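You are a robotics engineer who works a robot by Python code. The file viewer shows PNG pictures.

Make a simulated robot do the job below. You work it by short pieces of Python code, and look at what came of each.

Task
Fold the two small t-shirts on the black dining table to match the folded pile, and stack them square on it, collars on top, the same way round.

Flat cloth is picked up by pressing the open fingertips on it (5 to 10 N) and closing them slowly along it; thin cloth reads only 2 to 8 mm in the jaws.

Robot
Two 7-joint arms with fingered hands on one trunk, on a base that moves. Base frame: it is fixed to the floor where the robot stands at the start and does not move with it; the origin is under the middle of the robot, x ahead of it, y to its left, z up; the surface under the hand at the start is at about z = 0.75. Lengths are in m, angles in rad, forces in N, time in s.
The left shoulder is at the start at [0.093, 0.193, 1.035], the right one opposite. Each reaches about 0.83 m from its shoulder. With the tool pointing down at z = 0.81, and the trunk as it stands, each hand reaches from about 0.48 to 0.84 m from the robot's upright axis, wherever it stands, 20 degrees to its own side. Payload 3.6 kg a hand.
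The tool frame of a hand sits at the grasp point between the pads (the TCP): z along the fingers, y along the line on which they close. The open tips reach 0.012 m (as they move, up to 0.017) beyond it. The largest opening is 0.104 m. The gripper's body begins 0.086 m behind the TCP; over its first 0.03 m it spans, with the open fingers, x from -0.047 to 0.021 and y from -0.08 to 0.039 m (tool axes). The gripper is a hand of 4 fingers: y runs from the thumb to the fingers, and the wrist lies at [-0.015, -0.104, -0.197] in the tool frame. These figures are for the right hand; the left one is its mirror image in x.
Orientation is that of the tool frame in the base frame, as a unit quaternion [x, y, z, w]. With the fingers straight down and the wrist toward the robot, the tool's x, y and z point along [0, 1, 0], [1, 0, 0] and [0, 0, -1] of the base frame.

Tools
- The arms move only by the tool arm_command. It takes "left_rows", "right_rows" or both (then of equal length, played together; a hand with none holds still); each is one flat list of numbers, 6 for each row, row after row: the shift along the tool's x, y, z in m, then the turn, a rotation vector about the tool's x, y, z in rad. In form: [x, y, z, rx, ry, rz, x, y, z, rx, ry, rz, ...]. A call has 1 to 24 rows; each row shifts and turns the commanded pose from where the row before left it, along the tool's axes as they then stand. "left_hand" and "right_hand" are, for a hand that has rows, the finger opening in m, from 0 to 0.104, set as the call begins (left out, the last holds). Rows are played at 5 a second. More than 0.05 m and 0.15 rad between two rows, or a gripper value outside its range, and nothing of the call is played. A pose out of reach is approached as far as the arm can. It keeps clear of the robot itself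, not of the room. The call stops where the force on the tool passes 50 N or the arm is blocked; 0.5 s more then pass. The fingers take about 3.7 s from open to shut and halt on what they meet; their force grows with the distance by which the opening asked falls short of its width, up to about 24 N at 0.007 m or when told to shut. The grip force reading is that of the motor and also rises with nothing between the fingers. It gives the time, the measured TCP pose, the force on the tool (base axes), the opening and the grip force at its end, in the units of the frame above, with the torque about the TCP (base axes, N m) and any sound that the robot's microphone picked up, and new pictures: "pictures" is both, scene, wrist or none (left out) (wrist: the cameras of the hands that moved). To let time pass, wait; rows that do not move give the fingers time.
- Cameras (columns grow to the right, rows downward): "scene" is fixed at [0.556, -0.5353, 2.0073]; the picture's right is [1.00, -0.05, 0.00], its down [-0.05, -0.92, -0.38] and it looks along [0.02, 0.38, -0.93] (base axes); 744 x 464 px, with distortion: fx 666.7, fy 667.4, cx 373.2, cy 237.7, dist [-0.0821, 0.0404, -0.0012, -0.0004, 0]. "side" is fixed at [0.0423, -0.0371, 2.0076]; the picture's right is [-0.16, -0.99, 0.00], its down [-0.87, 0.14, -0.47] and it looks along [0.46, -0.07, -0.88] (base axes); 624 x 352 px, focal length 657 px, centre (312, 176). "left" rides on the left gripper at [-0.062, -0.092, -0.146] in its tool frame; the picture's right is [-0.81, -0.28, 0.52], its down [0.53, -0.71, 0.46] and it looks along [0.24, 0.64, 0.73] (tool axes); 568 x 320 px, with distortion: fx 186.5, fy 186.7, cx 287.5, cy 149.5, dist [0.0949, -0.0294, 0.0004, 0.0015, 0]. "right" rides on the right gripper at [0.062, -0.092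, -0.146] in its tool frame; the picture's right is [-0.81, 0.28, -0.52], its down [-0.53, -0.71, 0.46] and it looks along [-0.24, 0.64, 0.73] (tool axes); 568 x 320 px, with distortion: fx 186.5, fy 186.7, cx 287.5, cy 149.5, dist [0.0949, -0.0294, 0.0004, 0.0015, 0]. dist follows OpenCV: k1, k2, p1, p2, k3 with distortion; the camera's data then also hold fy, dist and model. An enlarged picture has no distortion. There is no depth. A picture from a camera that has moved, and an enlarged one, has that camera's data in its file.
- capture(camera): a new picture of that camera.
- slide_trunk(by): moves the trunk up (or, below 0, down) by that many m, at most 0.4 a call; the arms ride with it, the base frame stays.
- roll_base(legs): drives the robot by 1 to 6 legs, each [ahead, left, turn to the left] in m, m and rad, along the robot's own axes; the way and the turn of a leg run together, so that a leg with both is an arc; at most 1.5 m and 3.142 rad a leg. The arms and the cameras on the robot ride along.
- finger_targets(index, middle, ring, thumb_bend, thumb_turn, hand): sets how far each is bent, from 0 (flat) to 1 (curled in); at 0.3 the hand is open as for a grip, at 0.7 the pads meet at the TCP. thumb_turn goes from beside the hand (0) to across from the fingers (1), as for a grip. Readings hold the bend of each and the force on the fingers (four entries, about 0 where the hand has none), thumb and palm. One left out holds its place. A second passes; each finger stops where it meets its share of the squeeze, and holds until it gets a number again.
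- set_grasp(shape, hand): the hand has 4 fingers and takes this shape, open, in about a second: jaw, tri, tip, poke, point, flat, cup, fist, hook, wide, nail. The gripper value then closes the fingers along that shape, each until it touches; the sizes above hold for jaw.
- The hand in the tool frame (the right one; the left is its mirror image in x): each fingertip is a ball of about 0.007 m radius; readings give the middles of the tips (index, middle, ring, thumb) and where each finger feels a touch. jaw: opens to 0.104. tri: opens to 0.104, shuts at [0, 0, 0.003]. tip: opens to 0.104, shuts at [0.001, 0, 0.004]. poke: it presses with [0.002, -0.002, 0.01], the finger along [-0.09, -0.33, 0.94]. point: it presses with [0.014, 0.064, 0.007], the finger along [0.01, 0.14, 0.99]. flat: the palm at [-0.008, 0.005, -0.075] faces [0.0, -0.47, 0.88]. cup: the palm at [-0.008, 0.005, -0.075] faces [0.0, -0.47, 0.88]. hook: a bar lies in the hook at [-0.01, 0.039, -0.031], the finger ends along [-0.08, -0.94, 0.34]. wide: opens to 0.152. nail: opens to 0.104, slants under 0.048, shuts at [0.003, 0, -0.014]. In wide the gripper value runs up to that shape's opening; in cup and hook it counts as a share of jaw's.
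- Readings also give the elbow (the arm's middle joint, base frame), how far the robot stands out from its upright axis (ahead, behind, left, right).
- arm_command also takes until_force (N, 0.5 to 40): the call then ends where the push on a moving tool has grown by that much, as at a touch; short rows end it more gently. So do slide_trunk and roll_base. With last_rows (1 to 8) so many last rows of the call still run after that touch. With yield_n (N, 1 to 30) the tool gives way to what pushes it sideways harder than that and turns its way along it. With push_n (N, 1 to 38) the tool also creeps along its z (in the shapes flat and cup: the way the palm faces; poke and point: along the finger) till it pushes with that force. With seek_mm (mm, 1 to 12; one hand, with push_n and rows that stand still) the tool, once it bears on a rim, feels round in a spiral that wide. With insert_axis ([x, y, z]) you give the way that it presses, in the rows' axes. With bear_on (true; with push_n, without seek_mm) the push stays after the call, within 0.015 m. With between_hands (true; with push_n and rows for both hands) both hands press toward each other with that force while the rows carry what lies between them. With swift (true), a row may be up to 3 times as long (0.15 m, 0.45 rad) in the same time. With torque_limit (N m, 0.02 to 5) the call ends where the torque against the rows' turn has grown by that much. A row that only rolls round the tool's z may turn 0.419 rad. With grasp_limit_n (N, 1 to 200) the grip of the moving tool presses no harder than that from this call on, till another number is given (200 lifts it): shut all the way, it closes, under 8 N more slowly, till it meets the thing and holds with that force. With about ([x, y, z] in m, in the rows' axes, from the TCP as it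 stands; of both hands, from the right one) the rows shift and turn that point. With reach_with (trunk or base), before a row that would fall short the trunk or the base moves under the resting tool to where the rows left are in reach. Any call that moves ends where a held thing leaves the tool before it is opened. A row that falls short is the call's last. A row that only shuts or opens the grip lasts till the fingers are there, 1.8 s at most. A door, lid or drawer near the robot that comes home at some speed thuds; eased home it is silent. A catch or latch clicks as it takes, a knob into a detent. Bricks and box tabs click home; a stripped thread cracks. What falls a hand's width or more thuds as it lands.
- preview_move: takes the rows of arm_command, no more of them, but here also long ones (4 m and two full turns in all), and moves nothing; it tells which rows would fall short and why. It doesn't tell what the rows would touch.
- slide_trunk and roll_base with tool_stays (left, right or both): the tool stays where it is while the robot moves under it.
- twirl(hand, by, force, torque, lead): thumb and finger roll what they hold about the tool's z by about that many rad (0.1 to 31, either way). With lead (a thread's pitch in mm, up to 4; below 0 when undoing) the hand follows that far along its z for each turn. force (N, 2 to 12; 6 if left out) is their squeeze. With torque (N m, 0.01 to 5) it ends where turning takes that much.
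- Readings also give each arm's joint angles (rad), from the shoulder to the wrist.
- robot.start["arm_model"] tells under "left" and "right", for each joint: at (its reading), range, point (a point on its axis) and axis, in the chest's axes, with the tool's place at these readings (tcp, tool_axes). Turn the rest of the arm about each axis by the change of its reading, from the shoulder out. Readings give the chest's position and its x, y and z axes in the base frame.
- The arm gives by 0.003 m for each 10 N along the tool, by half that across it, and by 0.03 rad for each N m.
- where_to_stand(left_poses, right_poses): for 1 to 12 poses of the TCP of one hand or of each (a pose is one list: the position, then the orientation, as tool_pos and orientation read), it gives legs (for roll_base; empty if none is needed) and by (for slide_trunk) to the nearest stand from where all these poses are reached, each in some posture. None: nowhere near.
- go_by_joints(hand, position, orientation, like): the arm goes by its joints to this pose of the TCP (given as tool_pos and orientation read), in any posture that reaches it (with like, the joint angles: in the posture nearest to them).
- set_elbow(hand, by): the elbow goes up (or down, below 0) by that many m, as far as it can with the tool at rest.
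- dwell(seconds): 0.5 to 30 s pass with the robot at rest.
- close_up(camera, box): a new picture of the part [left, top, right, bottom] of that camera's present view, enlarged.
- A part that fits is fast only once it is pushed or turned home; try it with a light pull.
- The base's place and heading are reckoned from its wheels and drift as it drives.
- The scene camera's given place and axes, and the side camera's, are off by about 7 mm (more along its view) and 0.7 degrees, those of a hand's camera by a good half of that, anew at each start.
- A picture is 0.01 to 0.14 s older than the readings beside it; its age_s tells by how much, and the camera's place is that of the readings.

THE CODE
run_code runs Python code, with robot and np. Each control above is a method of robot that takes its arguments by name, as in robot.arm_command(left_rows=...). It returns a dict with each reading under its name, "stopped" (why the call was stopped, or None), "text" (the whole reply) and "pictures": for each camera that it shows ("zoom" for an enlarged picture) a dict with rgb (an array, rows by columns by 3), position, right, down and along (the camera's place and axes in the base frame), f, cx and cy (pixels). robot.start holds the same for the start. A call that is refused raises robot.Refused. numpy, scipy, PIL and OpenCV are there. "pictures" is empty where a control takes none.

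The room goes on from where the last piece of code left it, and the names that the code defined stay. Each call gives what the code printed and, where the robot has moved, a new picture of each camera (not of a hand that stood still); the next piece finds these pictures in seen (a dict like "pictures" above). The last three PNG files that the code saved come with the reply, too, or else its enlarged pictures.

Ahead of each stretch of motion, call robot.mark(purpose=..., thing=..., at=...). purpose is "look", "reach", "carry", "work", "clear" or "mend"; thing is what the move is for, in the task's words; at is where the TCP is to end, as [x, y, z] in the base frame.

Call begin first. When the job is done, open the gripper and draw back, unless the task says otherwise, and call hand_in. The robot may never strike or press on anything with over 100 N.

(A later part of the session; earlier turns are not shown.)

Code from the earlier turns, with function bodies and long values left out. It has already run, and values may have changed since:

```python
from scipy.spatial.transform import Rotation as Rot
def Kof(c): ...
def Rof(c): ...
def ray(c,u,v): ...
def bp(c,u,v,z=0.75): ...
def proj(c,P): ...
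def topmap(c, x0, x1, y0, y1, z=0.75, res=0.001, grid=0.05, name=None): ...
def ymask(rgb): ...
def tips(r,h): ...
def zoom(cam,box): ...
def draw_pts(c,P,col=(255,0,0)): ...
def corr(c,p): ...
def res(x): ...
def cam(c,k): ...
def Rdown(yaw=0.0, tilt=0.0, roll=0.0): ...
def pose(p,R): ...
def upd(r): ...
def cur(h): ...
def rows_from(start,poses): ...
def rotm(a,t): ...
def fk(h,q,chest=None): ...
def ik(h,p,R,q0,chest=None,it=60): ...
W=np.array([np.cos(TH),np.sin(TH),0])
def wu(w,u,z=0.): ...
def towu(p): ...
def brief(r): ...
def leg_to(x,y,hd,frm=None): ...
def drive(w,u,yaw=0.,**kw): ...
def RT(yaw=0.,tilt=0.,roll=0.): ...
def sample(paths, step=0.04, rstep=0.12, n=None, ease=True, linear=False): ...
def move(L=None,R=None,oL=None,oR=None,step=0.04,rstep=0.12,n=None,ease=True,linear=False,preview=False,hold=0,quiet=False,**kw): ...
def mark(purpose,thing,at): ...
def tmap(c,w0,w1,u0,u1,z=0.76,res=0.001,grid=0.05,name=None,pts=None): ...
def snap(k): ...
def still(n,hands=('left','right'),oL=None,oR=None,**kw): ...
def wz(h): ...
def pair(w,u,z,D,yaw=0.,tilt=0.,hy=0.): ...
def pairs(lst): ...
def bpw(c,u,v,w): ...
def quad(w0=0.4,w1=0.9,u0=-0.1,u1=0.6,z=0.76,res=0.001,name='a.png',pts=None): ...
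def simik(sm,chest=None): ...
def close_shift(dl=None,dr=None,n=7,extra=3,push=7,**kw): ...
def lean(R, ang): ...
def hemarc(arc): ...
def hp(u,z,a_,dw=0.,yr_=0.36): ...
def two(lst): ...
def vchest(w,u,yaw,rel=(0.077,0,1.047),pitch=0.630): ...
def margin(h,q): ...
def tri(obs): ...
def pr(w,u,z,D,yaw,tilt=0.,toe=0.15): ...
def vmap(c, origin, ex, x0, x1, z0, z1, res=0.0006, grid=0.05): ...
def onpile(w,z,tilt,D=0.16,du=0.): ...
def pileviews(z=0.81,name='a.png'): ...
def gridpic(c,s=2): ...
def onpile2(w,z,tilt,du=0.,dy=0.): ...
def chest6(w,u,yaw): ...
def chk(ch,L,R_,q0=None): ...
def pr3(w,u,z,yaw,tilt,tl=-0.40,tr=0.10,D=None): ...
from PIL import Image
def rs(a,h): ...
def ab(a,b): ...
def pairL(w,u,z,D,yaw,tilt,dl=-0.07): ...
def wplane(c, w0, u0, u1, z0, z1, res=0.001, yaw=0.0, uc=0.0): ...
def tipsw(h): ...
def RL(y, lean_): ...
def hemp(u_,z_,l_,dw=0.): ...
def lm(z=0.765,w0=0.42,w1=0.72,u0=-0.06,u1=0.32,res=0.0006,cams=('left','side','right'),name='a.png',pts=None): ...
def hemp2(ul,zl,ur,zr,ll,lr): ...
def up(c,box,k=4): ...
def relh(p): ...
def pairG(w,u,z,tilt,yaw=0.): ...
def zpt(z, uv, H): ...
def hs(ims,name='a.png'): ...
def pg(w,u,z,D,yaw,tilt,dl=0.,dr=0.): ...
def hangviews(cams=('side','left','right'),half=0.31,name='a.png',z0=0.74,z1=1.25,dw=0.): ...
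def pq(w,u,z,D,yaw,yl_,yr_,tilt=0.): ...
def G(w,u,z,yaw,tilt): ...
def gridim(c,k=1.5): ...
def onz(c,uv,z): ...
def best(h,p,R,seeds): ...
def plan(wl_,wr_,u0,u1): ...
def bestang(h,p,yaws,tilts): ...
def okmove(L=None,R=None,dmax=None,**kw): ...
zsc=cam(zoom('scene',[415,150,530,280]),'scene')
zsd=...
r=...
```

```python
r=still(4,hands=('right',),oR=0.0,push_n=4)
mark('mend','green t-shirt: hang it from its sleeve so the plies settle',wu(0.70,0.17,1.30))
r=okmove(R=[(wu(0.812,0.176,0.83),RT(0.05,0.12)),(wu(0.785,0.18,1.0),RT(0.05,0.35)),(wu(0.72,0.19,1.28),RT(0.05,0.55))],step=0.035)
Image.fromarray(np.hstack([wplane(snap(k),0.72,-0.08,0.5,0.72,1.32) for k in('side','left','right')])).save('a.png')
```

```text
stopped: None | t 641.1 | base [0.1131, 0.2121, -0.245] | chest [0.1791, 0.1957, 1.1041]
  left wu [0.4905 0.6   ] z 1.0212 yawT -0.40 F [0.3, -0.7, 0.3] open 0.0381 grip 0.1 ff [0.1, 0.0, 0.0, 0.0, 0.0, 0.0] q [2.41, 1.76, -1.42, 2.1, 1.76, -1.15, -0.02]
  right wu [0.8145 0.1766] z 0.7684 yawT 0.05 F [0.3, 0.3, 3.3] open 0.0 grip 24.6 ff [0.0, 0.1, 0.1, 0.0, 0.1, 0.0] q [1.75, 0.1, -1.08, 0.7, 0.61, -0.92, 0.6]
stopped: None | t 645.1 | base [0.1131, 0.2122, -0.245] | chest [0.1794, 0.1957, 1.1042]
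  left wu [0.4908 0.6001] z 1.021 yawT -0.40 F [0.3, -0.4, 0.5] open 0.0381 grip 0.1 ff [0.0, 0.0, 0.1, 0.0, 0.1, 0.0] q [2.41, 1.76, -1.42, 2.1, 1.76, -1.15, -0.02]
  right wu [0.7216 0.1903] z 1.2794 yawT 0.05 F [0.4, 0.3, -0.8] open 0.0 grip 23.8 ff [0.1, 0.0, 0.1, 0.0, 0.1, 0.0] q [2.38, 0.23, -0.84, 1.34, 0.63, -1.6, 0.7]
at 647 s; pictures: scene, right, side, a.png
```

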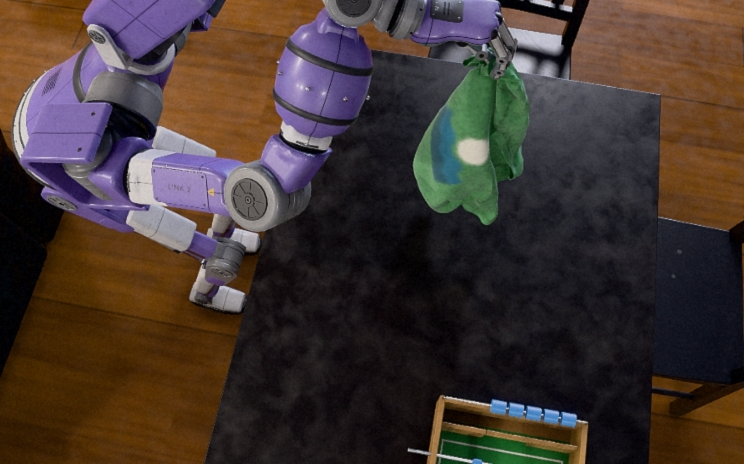

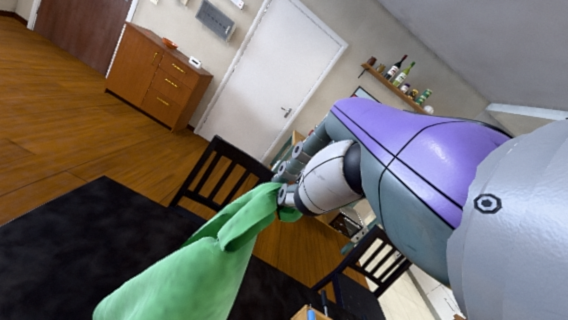

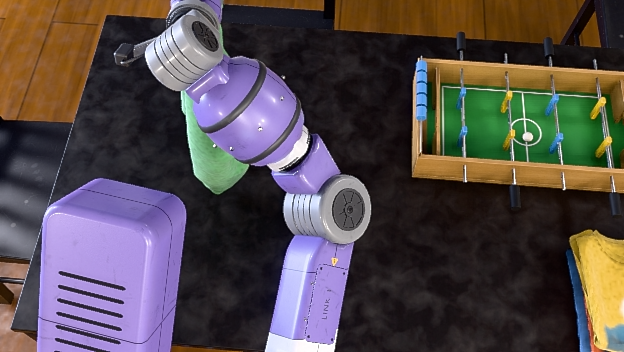

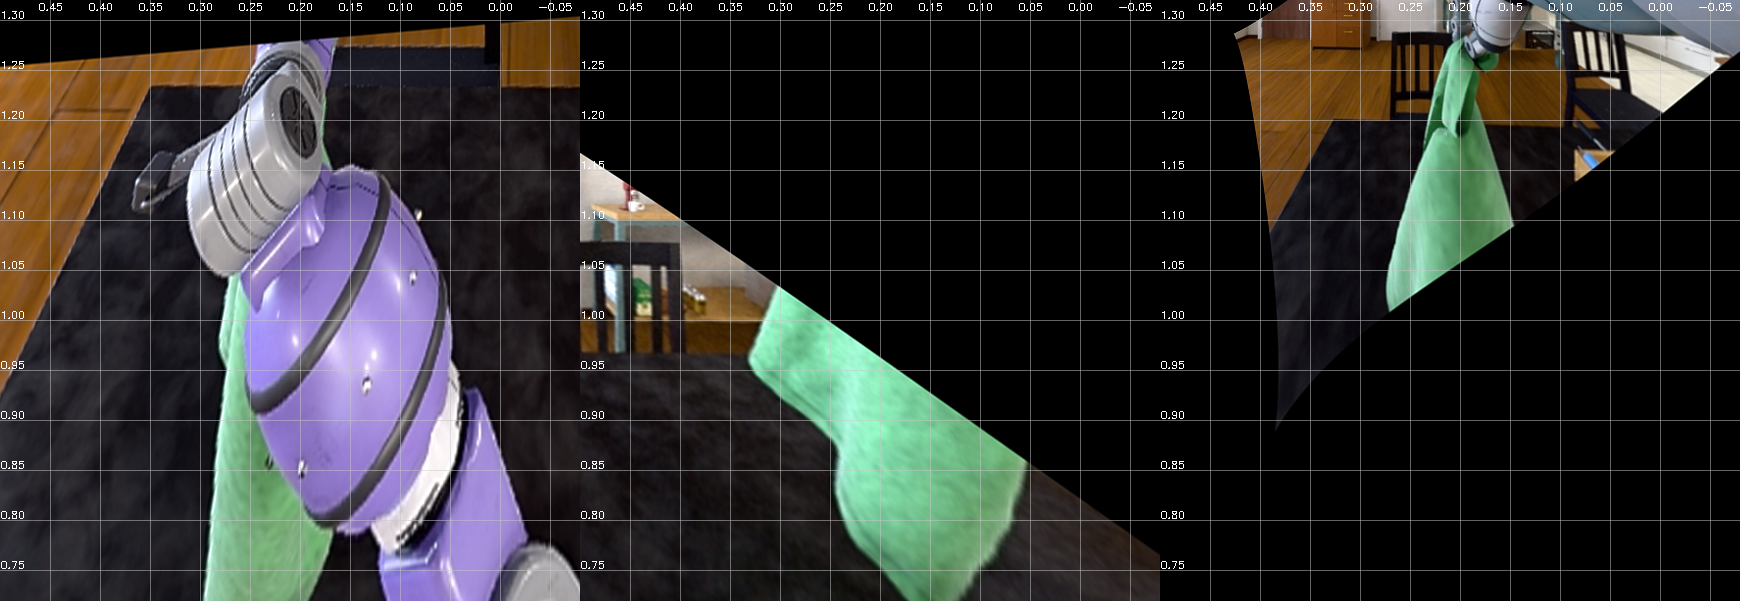

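```python
zsc=cam(zoom('scene',[400,40,540,235]),'scene'); zl=cam(zoom('left',[380,0,568,110]),'left'); zr=cam(zoom('right',[80,150,330,320]),'right')
Image.fromarray(gridim(zsc,2)).save('a.png'); Image.fromarray(gridim(zl,2)).save('b.png'); Image.fromarray(gridim(zr,2)).save('c.png')
```

```text
at 648 s; pictures: a.png, b.png, c.png
```

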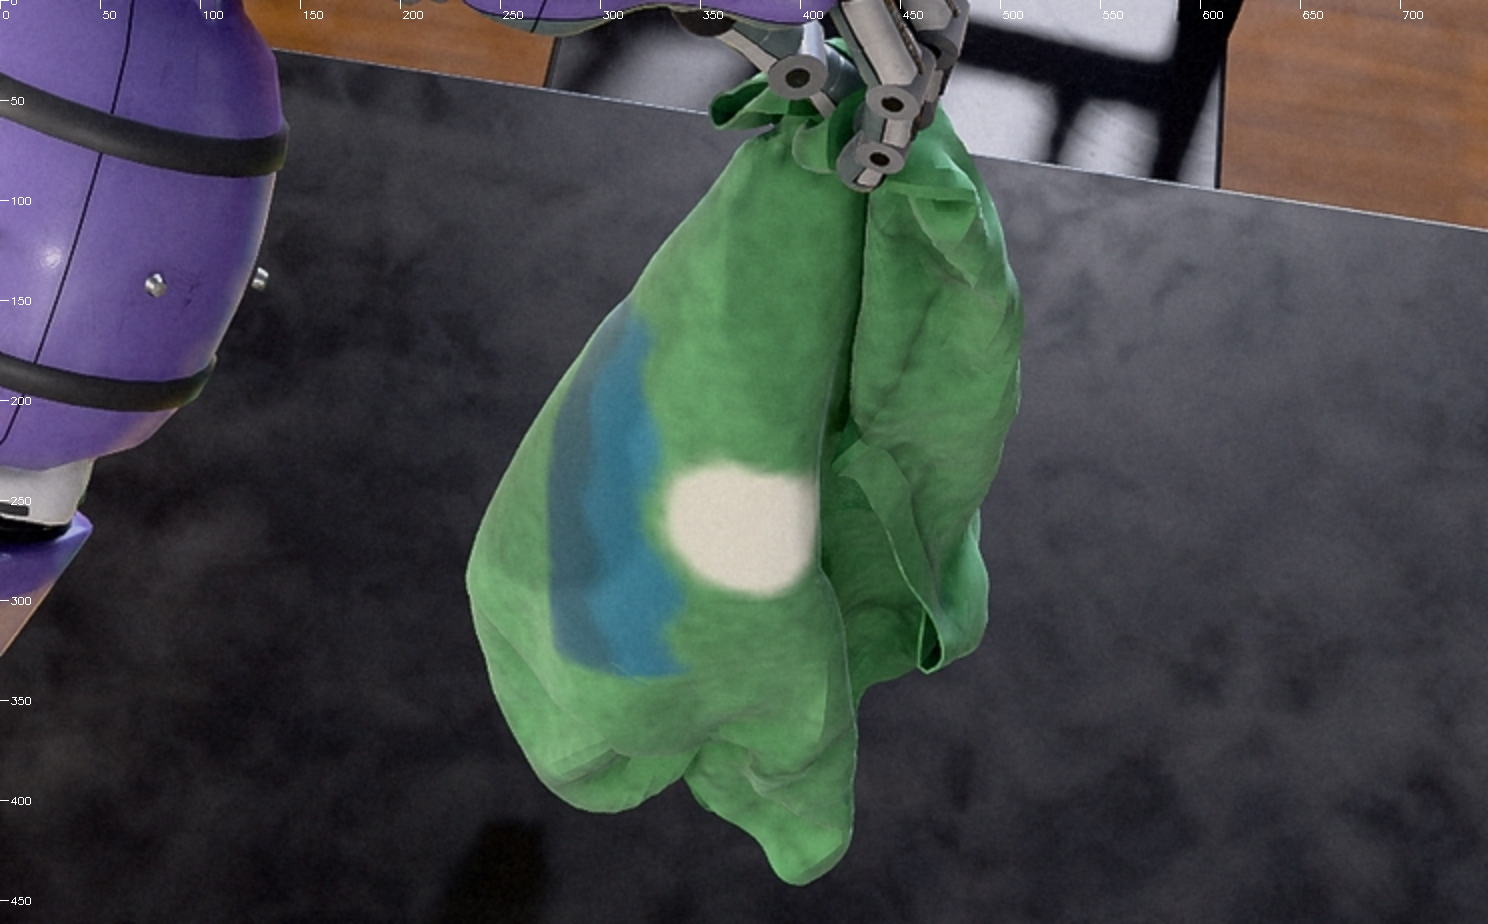

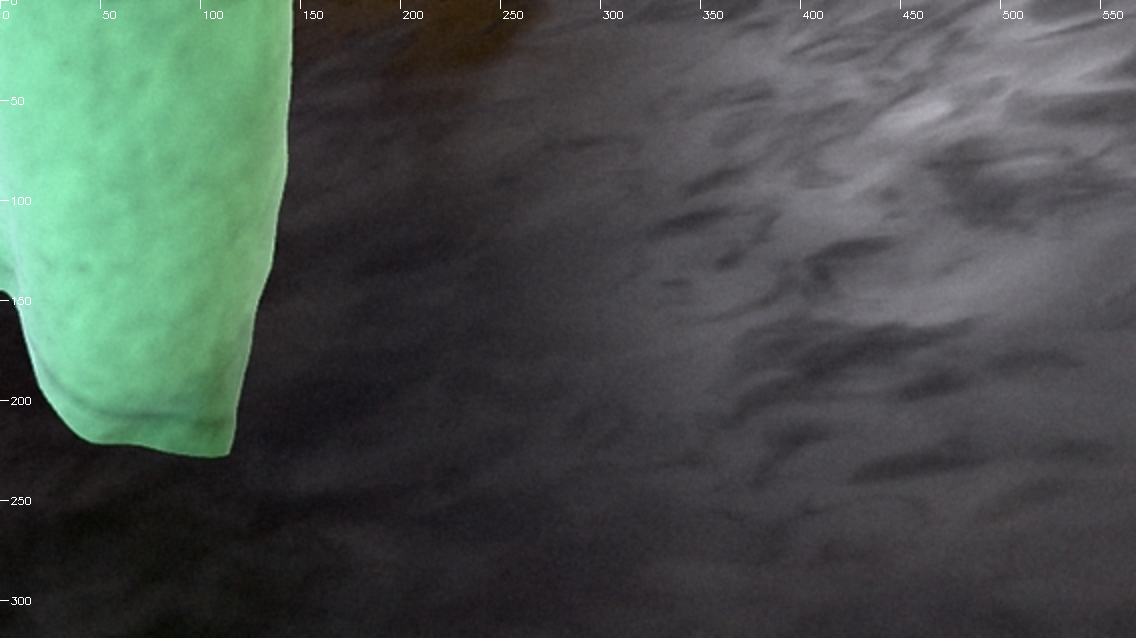

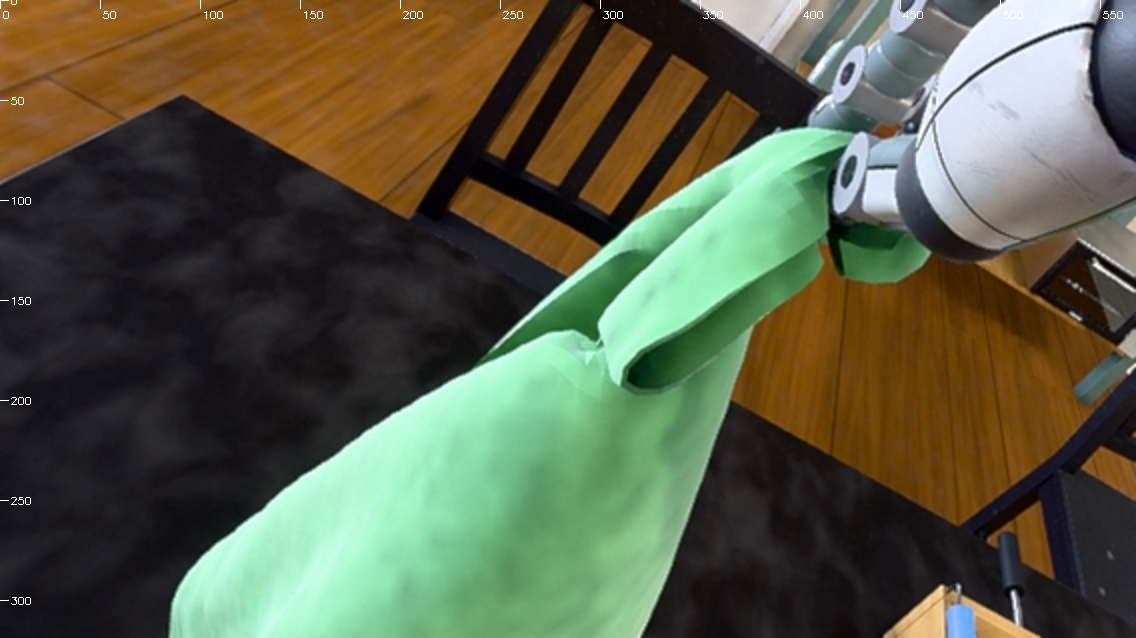

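```python
zl=cam(zoom('left',[290,0,480,107]),'left'); zsd=cam(zoom('side',[150,70,290,200]),'side')
Image.fromarray(gridim(zl,2)).save('a.png'); Image.fromarray(gridim(zsd,2)).save('b.png')
```

```text
at 648 s; pictures: a.png, b.png
```

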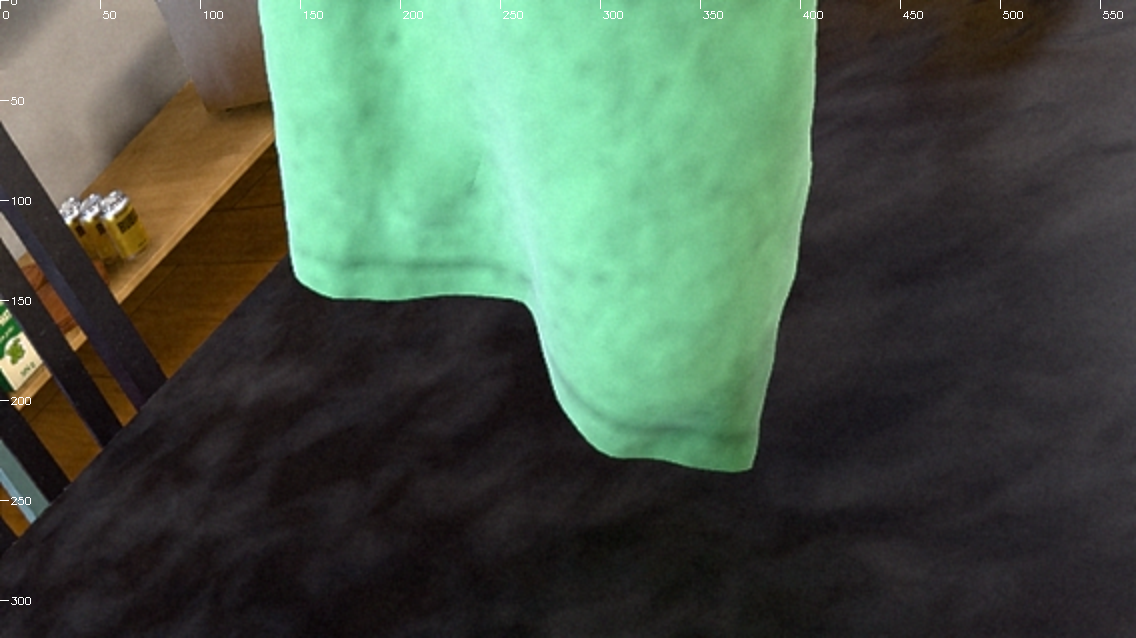

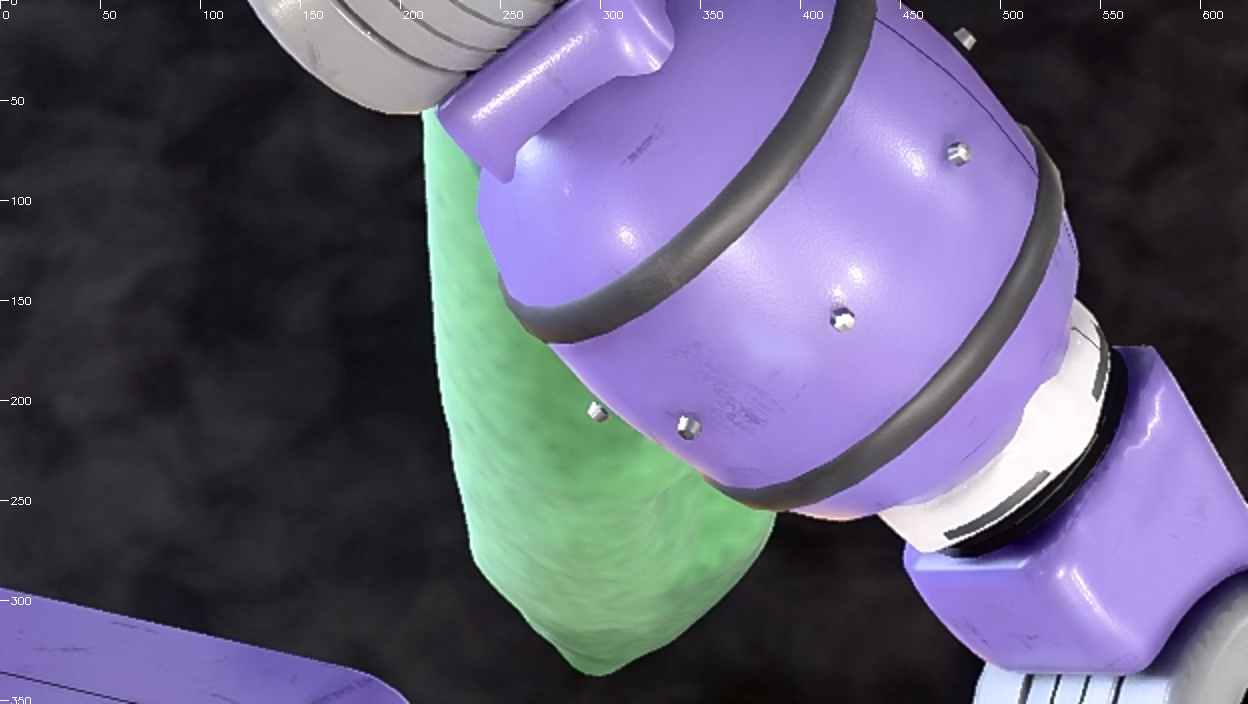

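```python
def RS(hy,lean,pitch=0.): return Rot.from_euler('z',hy).as_matrix()@Rot.from_rotvec(W*lean).as_matrix()@RT(0.,pitch)
c=zl; d=ray(c,150,143); p0=np.array(c['position']); g=cur('right')[0]; d/=np.linalg.norm(d)
for s in(0.45,0.5,0.55,0.6,0.65):
    q=p0+d*s; print(s,towu(q).round(3),q[2].round(3),np.linalg.norm(q-g).round(3),proj(snap('side'),q)[0].round(0))
La=[(wu(0.52,0.53,0.985),RS(-0.2,-0.6)),(wu(0.56,0.42,0.95),RS(-0.1,-1.15))]
Ra=[(wu(0.66,0.15,1.275),RT(0.75,0.48)),(wu(0.60,0.13,1.265),RT(1.4,0.42))]
sm=move(L=La,R=Ra,preview=True)
print(chk(chest6(0.06,0.235,0),La+[(wu(0.55,0.22,0.92),RS(-0.1,-1.15)),(wu(0.55,0.22,0.92),RS(-0.5,-1.15)),(wu(0.6,0.22,0.92),RS(-0.5,-1.3))],Ra))
```

```text
0.45 [0.694 0.349] 0.967 0.352 [143. 123.]
0.5 [0.731 0.322] 0.946 0.359 [163. 114.]
0.55 [0.768 0.295] 0.925 0.372 [182. 105.]
0.6 [0.805 0.269] 0.905 0.392 [200.  97.]
0.65 [0.842 0.242] 0.884 0.416 [217.  89.]
N 13 ['every row is in reach']
['left 0.58 0.58 0.37 0.71 0.87', 'right 0.59 0.36']
at 648 s; pictures: scene, side
```

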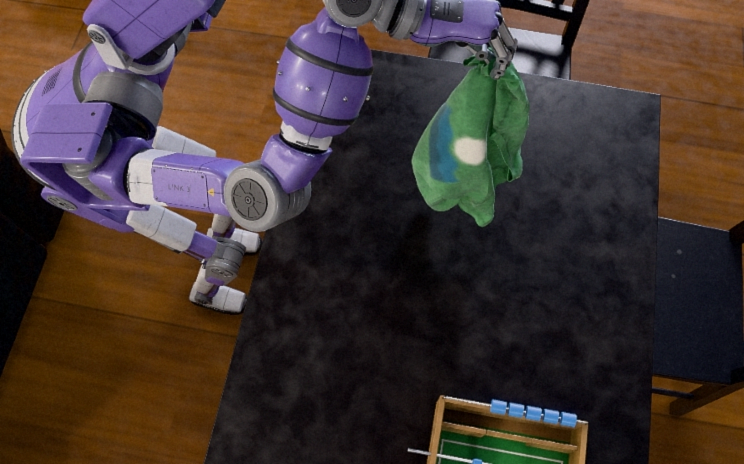

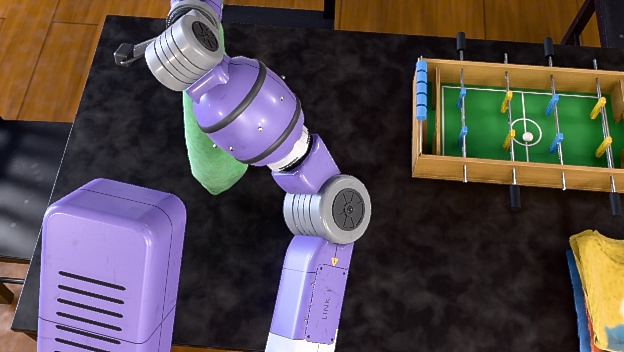

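```python
La=[(wu(0.515,0.52,0.985),RS(-0.2,-0.6)),(wu(0.54,0.38,0.945),RS(-0.1,-1.15))]
mark('mend','green t-shirt: hem corner of the same side',wu(0.54,0.22,0.93))
r=okmove(L=La,R=Ra,oL=0.07,step=0.035)
if r:
    cs={k:snap(k) for k in('scene','side','left','right')}
    Image.fromarray(up(cs['left'],[100,0,568,320],3)).save('a.png')
    hs([rs(zoom('scene',[330,40,500,250])['rgb'],560),rs(zoom('side',[130,60,330,260])['rgb'],560)],'b.png')
```

```text
stopped: None | t 651.4 | base [0.1131, 0.2121, -0.245] | chest [0.1796, 0.1957, 1.1038]
  left wu [0.5406 0.3808] z 0.9445 yawT -0.10 F [-0.7, -1.0, 0.5] open 0.0665 grip 0.1 ff [0.0, 0.1, 0.0, 0.0, 0.0, 0.1] q [2.04, 1.42, -1.73, 2.08, 2.6, -0.31, 0.05]
  right wu [0.6005 0.1291] z 1.2648 yawT 1.41 F [0.6, 1.1, -0.6] open 0.0 grip 24.3 ff [0.1, 0.0, 0.1, 0.0, 0.1, 0.0] q [2.28, 0.39, -0.39, 1.08, 1.73, -1.82, -0.46]
at 653 s; pictures: scene, right, left, side, a.png, b.png
```

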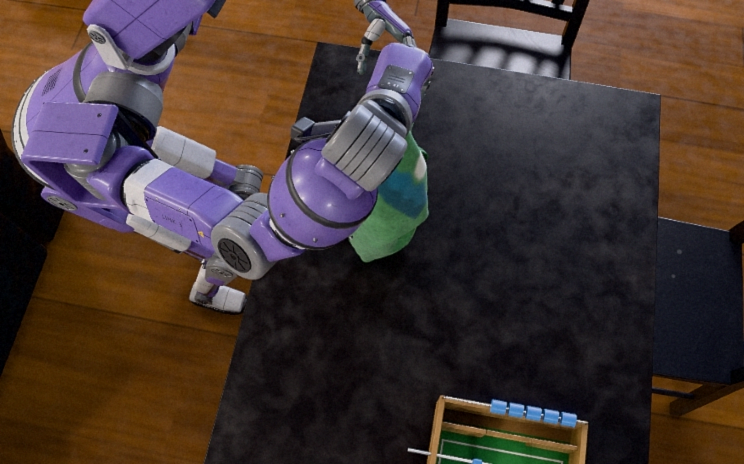

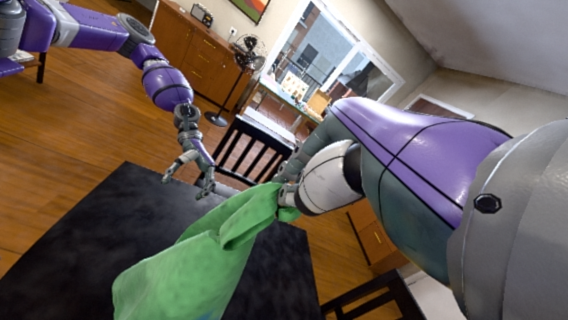

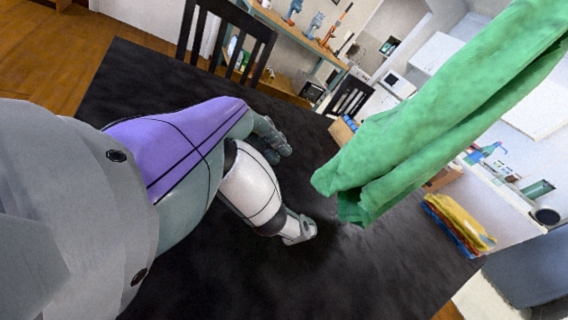

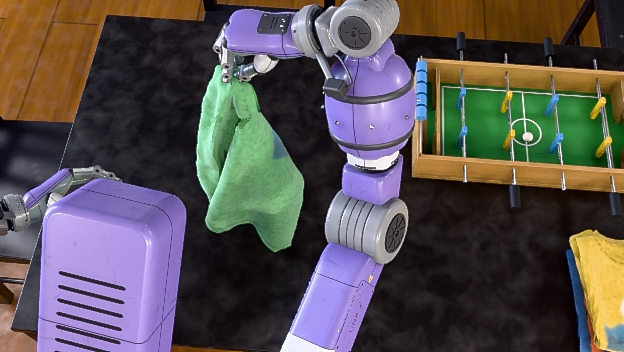

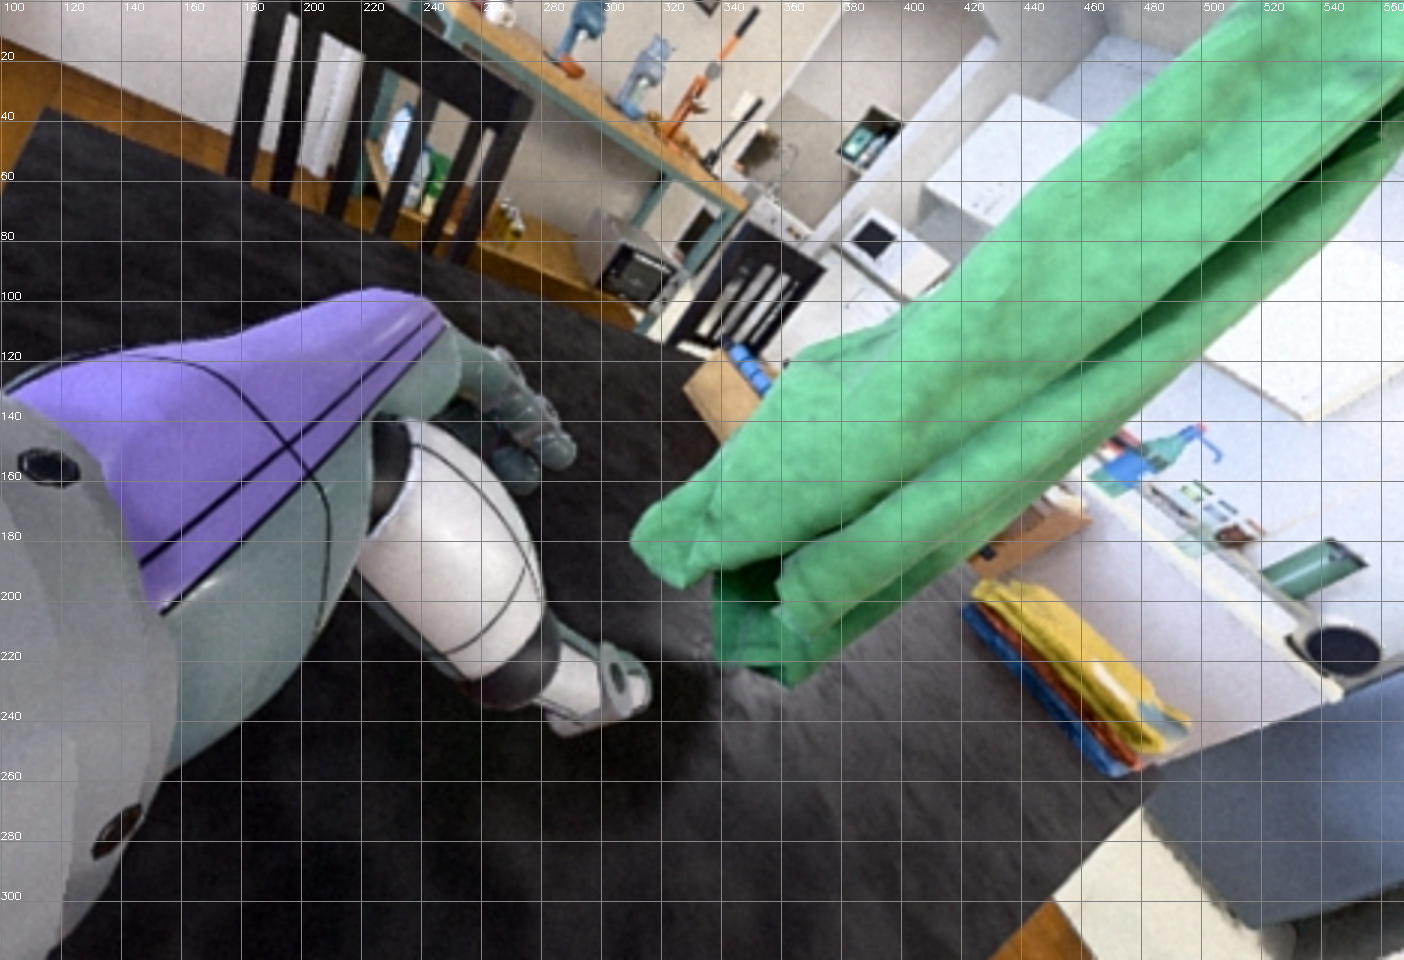

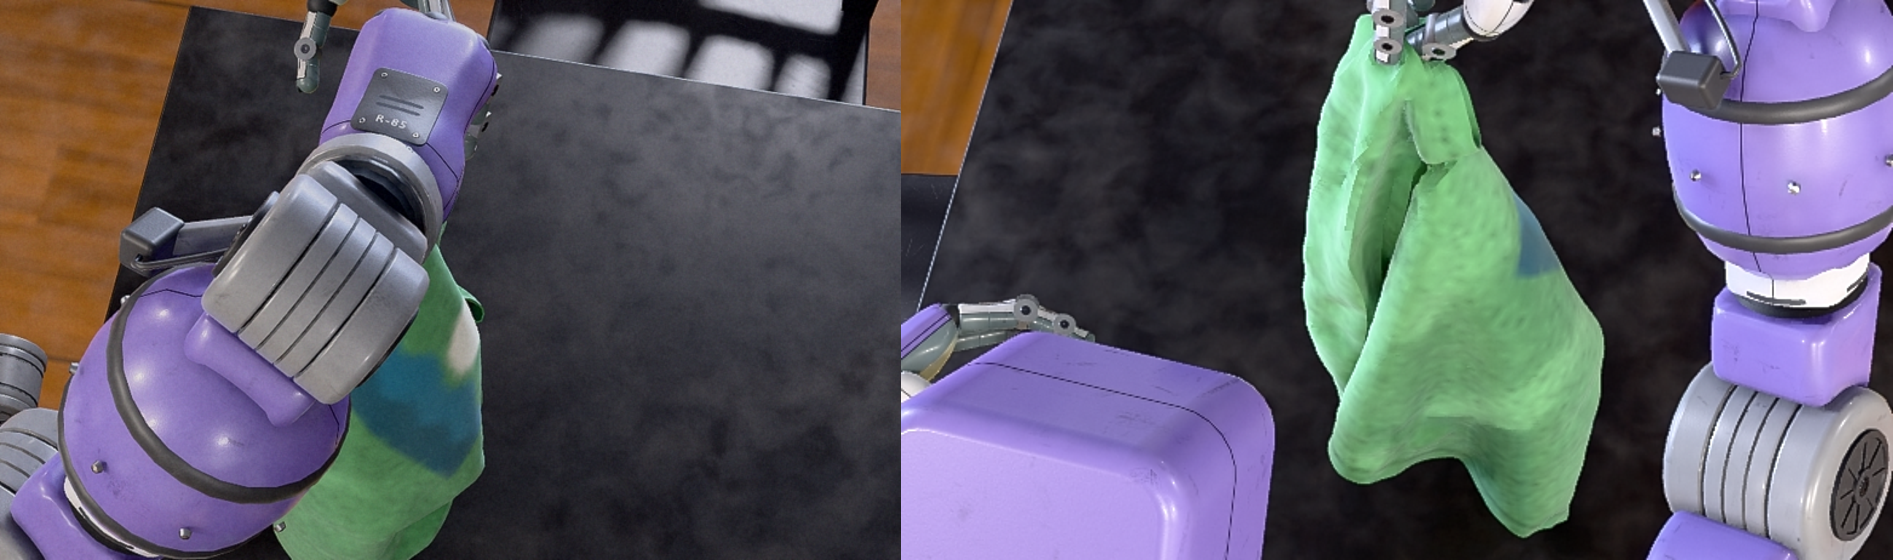

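```python
zl=cam(zoom('left',[300,130,460,240]),'left'); zsd=cam(zoom('side',[180,140,310,255]),'side')
Image.fromarray(gridim(zl,3)).save('a.png'); Image.fromarray(gridim(zsd,2.5)).save('b.png')
Image.fromarray(rs(zoom('left',[400,0,568,170])['rgb'],700)).save('c.png')
```

```text
at 653 s; pictures: a.png, b.png, c.png
```

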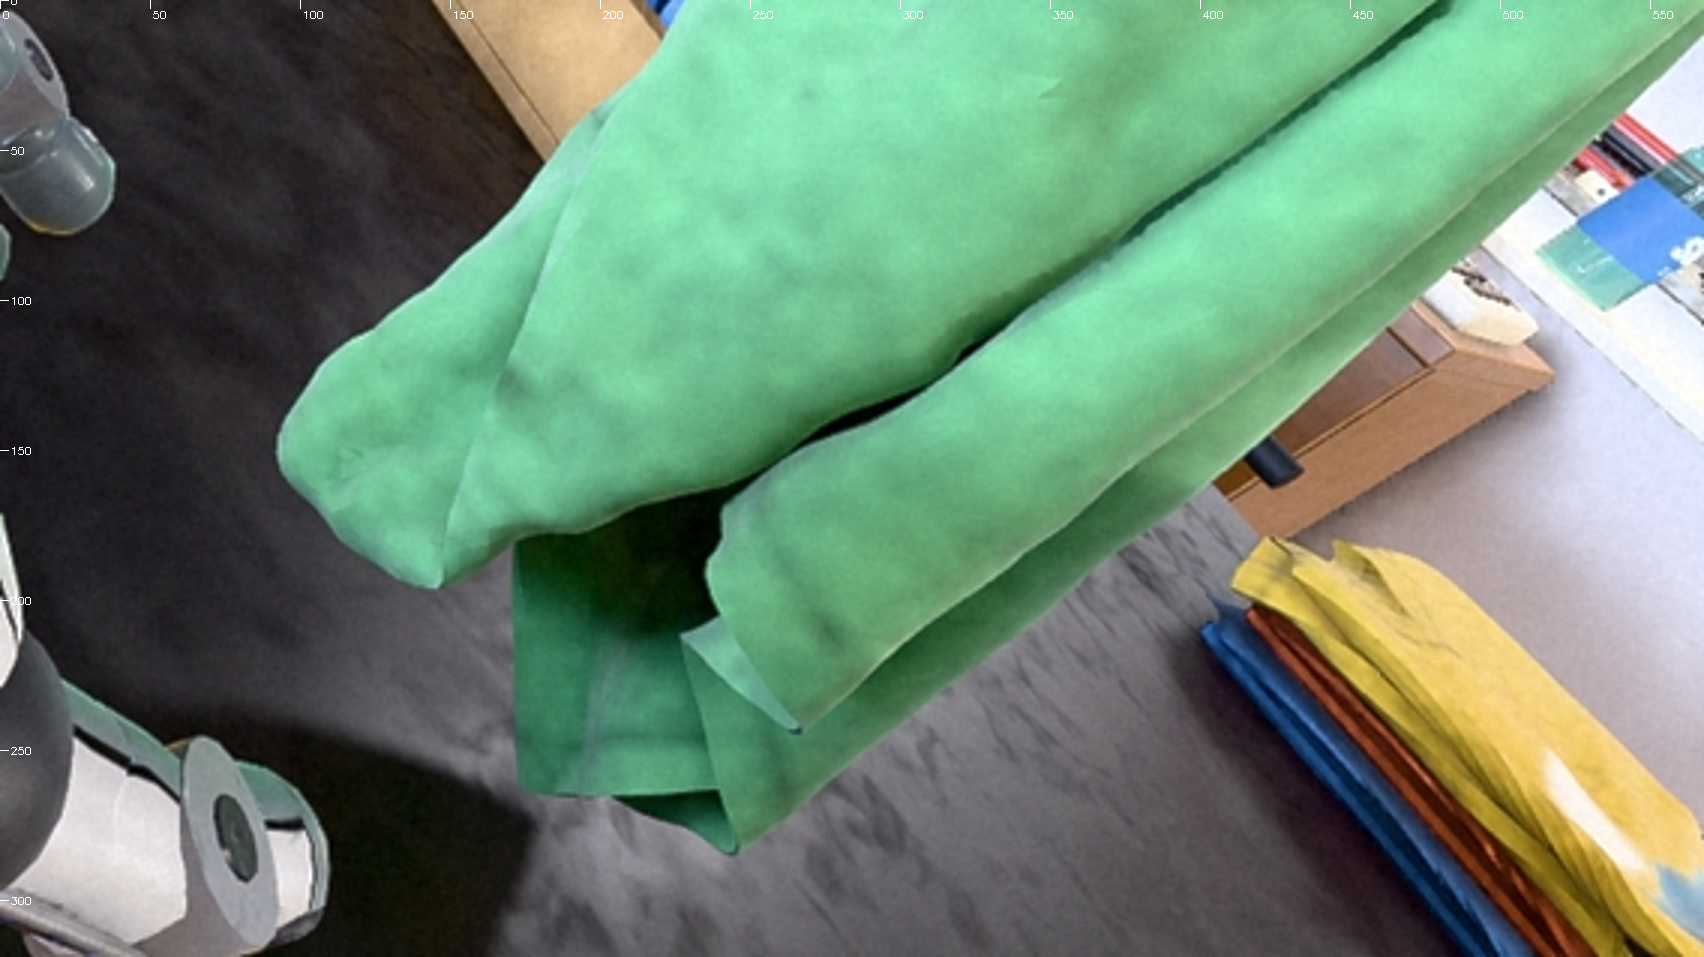

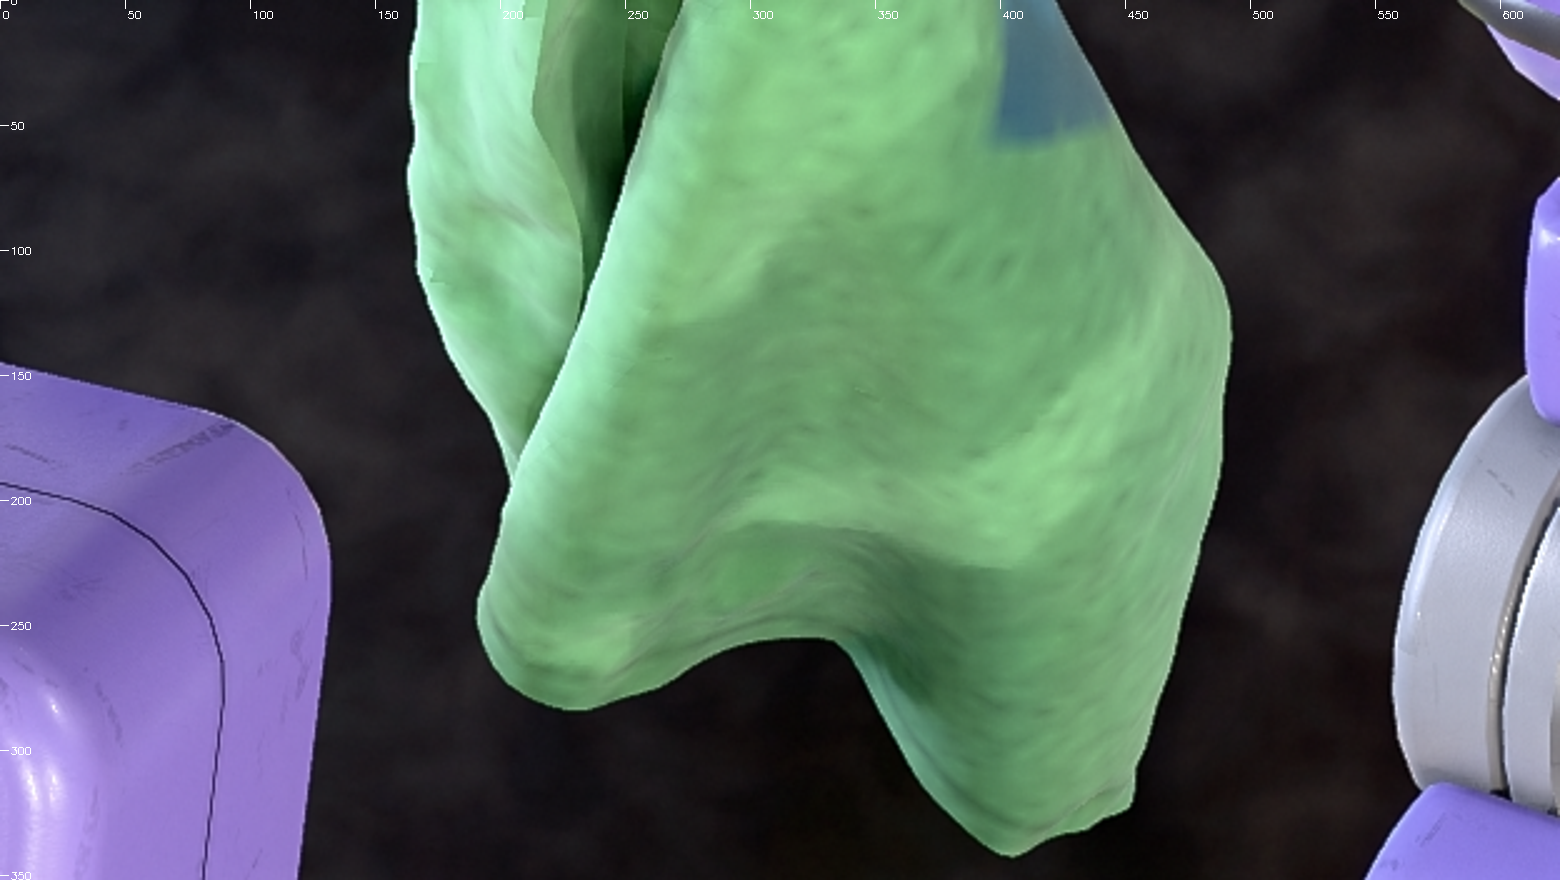

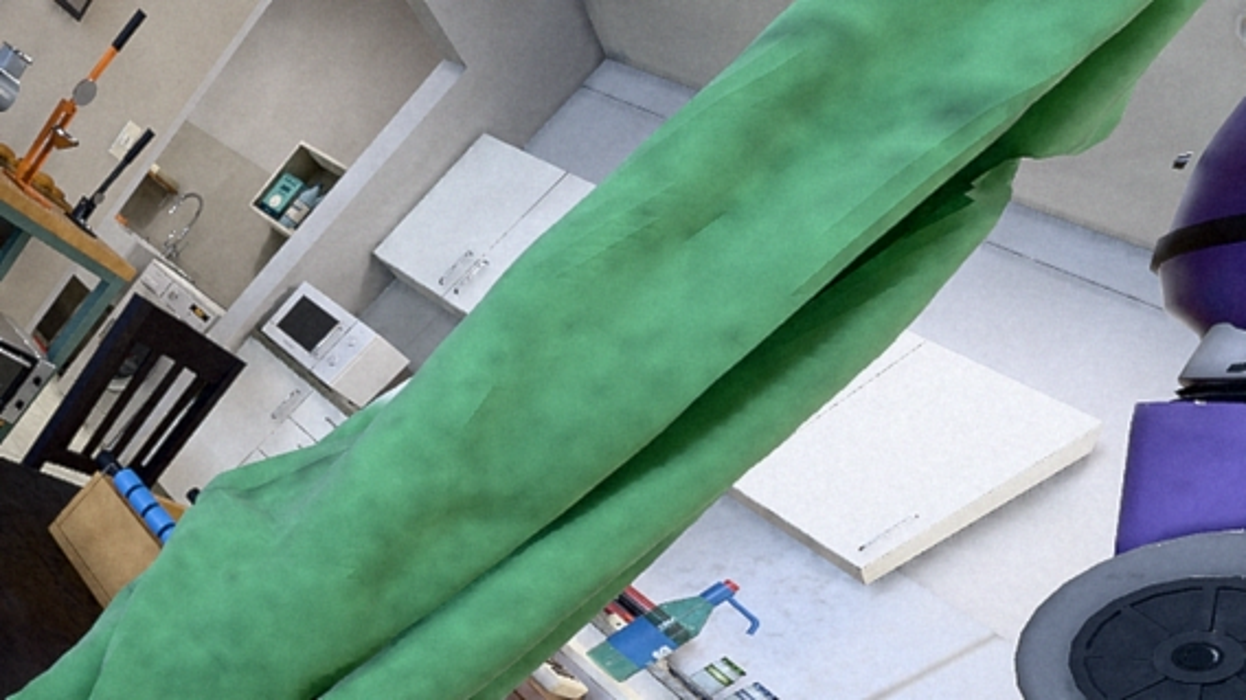

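```python
P=[]
for nm,a,b in[('curl near',(265,243),(232,284)),('valley',(228,212),(333,255)),('pleat2',(243,283),(405,343)),('p3',(205,267),(452,322)),('curl left',(236,190),(191,245))]:
    p,e=tri([(zl,a),(zsd,b)]); print(nm,p,e,np.linalg.norm(wu(*p)-cur('right')[0]).round(3)); P.append(p)
zsc=cam(zoom('scene',[335,180,445,275]),'scene'); Image.fromarray(gridim(zsc,2)).save('a.png')
for a in[(172,263),(195,262),(240,170)]:
    d=ray(zl,*a); d/=np.linalg.norm(d); p0=np.array(zl['position'])
    print(a,[(np.r_[towu(p0+d*s),(p0+d*s)[2]].round(3).tolist(),proj(zsc,p0+d*s)[0].round(0).tolist(),proj(zsd,p0+d*s)[0].round(0).tolist()) for s in((0.45,0.5,0.55) if a[1]>200 else (0.33,0.35,0.37))])
```

```text
curl near [0.515  0.1868 0.897 ] [2.3 2. ] 0.382
valley [0.5546 0.1341 0.859 ] [0.6 0.6] 0.408
pleat2 [0.5188 0.0874 0.811 ] [0.9 0.9] 0.463
p3 [0.5497 0.0618 0.7719] [1.2 1.5] 0.5
curl left [0.5362 0.2128 0.912 ] [10.3  8.9] 0.368
(172, 263) [([0.547, 0.142, 0.801], [264.0, 184.0], [326.0, 300.0]), ([0.557, 0.103, 0.772], [270.0, 303.0], [391.0, 308.0]), ([0.567, 0.063, 0.744], [276.0, 420.0], [454.0, 316.0])]
(195, 262) [([0.541, 0.133, 0.813], [244.0, 191.0], [338.0, 303.0]), ([0.55, 0.092, 0.785], [248.0, 312.0], [405.0, 312.0]), ([0.559, 0.051, 0.758], [252.0, 432.0], [470.0, 320.0])]
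(240, 170) [([0.548, 0.213, 0.923], [297.0, -112.0], [192.0, 210.0]), ([0.554, 0.196, 0.915], [303.0, -60.0], [224.0, 210.0]), ([0.559, 0.178, 0.906], [308.0, -8.0], [255.0, 210.0])]
at 653 s; pictures: a.png
```

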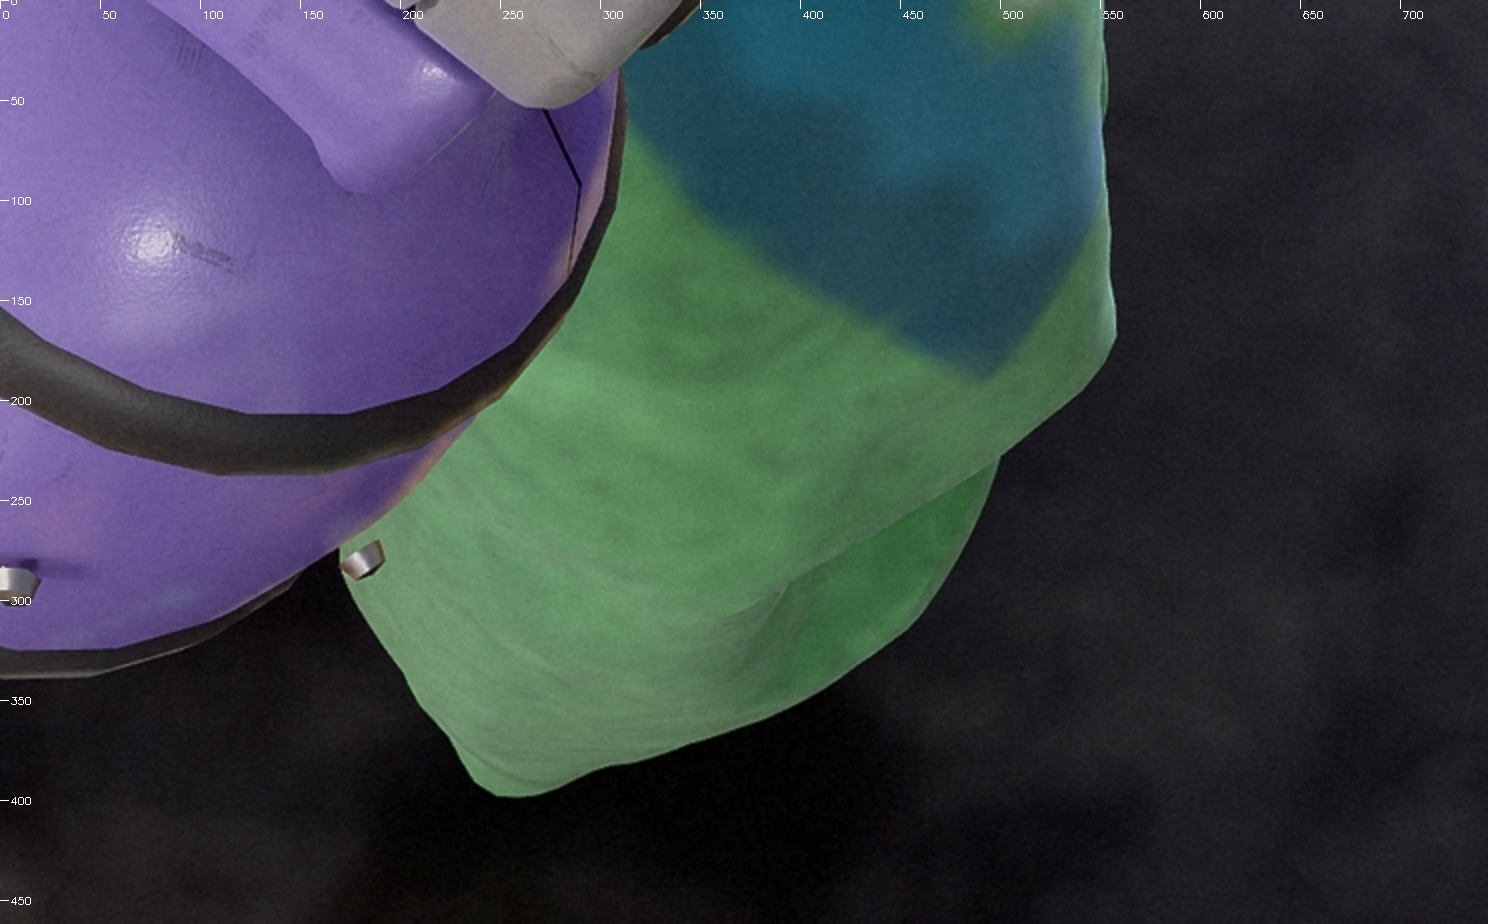

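```python
zl0=zl
r=okmove(L=[(wu(0.515,0.31,0.955),RS(0.15,-1.25)),(wu(0.512,0.255,0.955),RS(0.3,-1.25))],oL=0.05,step=0.03)
if r:
    print(tipsw('left'))
    zl=cam(zoom('left',[240,90,480,250]),'left'); zsd=cam(zoom('side',[170,130,300,245]),'side')
    Image.fromarray(gridim(zl,3)).save('a.png'); Image.fromarray(gridim(zsd,2.5)).save('b.png')
```

```text
NOT RUN 6 ['left hand would fall short: row 5, 6 (row 5: joint 4 at its end (1 is at the shoulder); short by 0.017 m and 0.052 rad; the last pose is in reach with the trunk moved by 0.05 m; with reach_with the robot looks for a place from which the rows are in reach)']
at 653 s; pictures: scene, side
```

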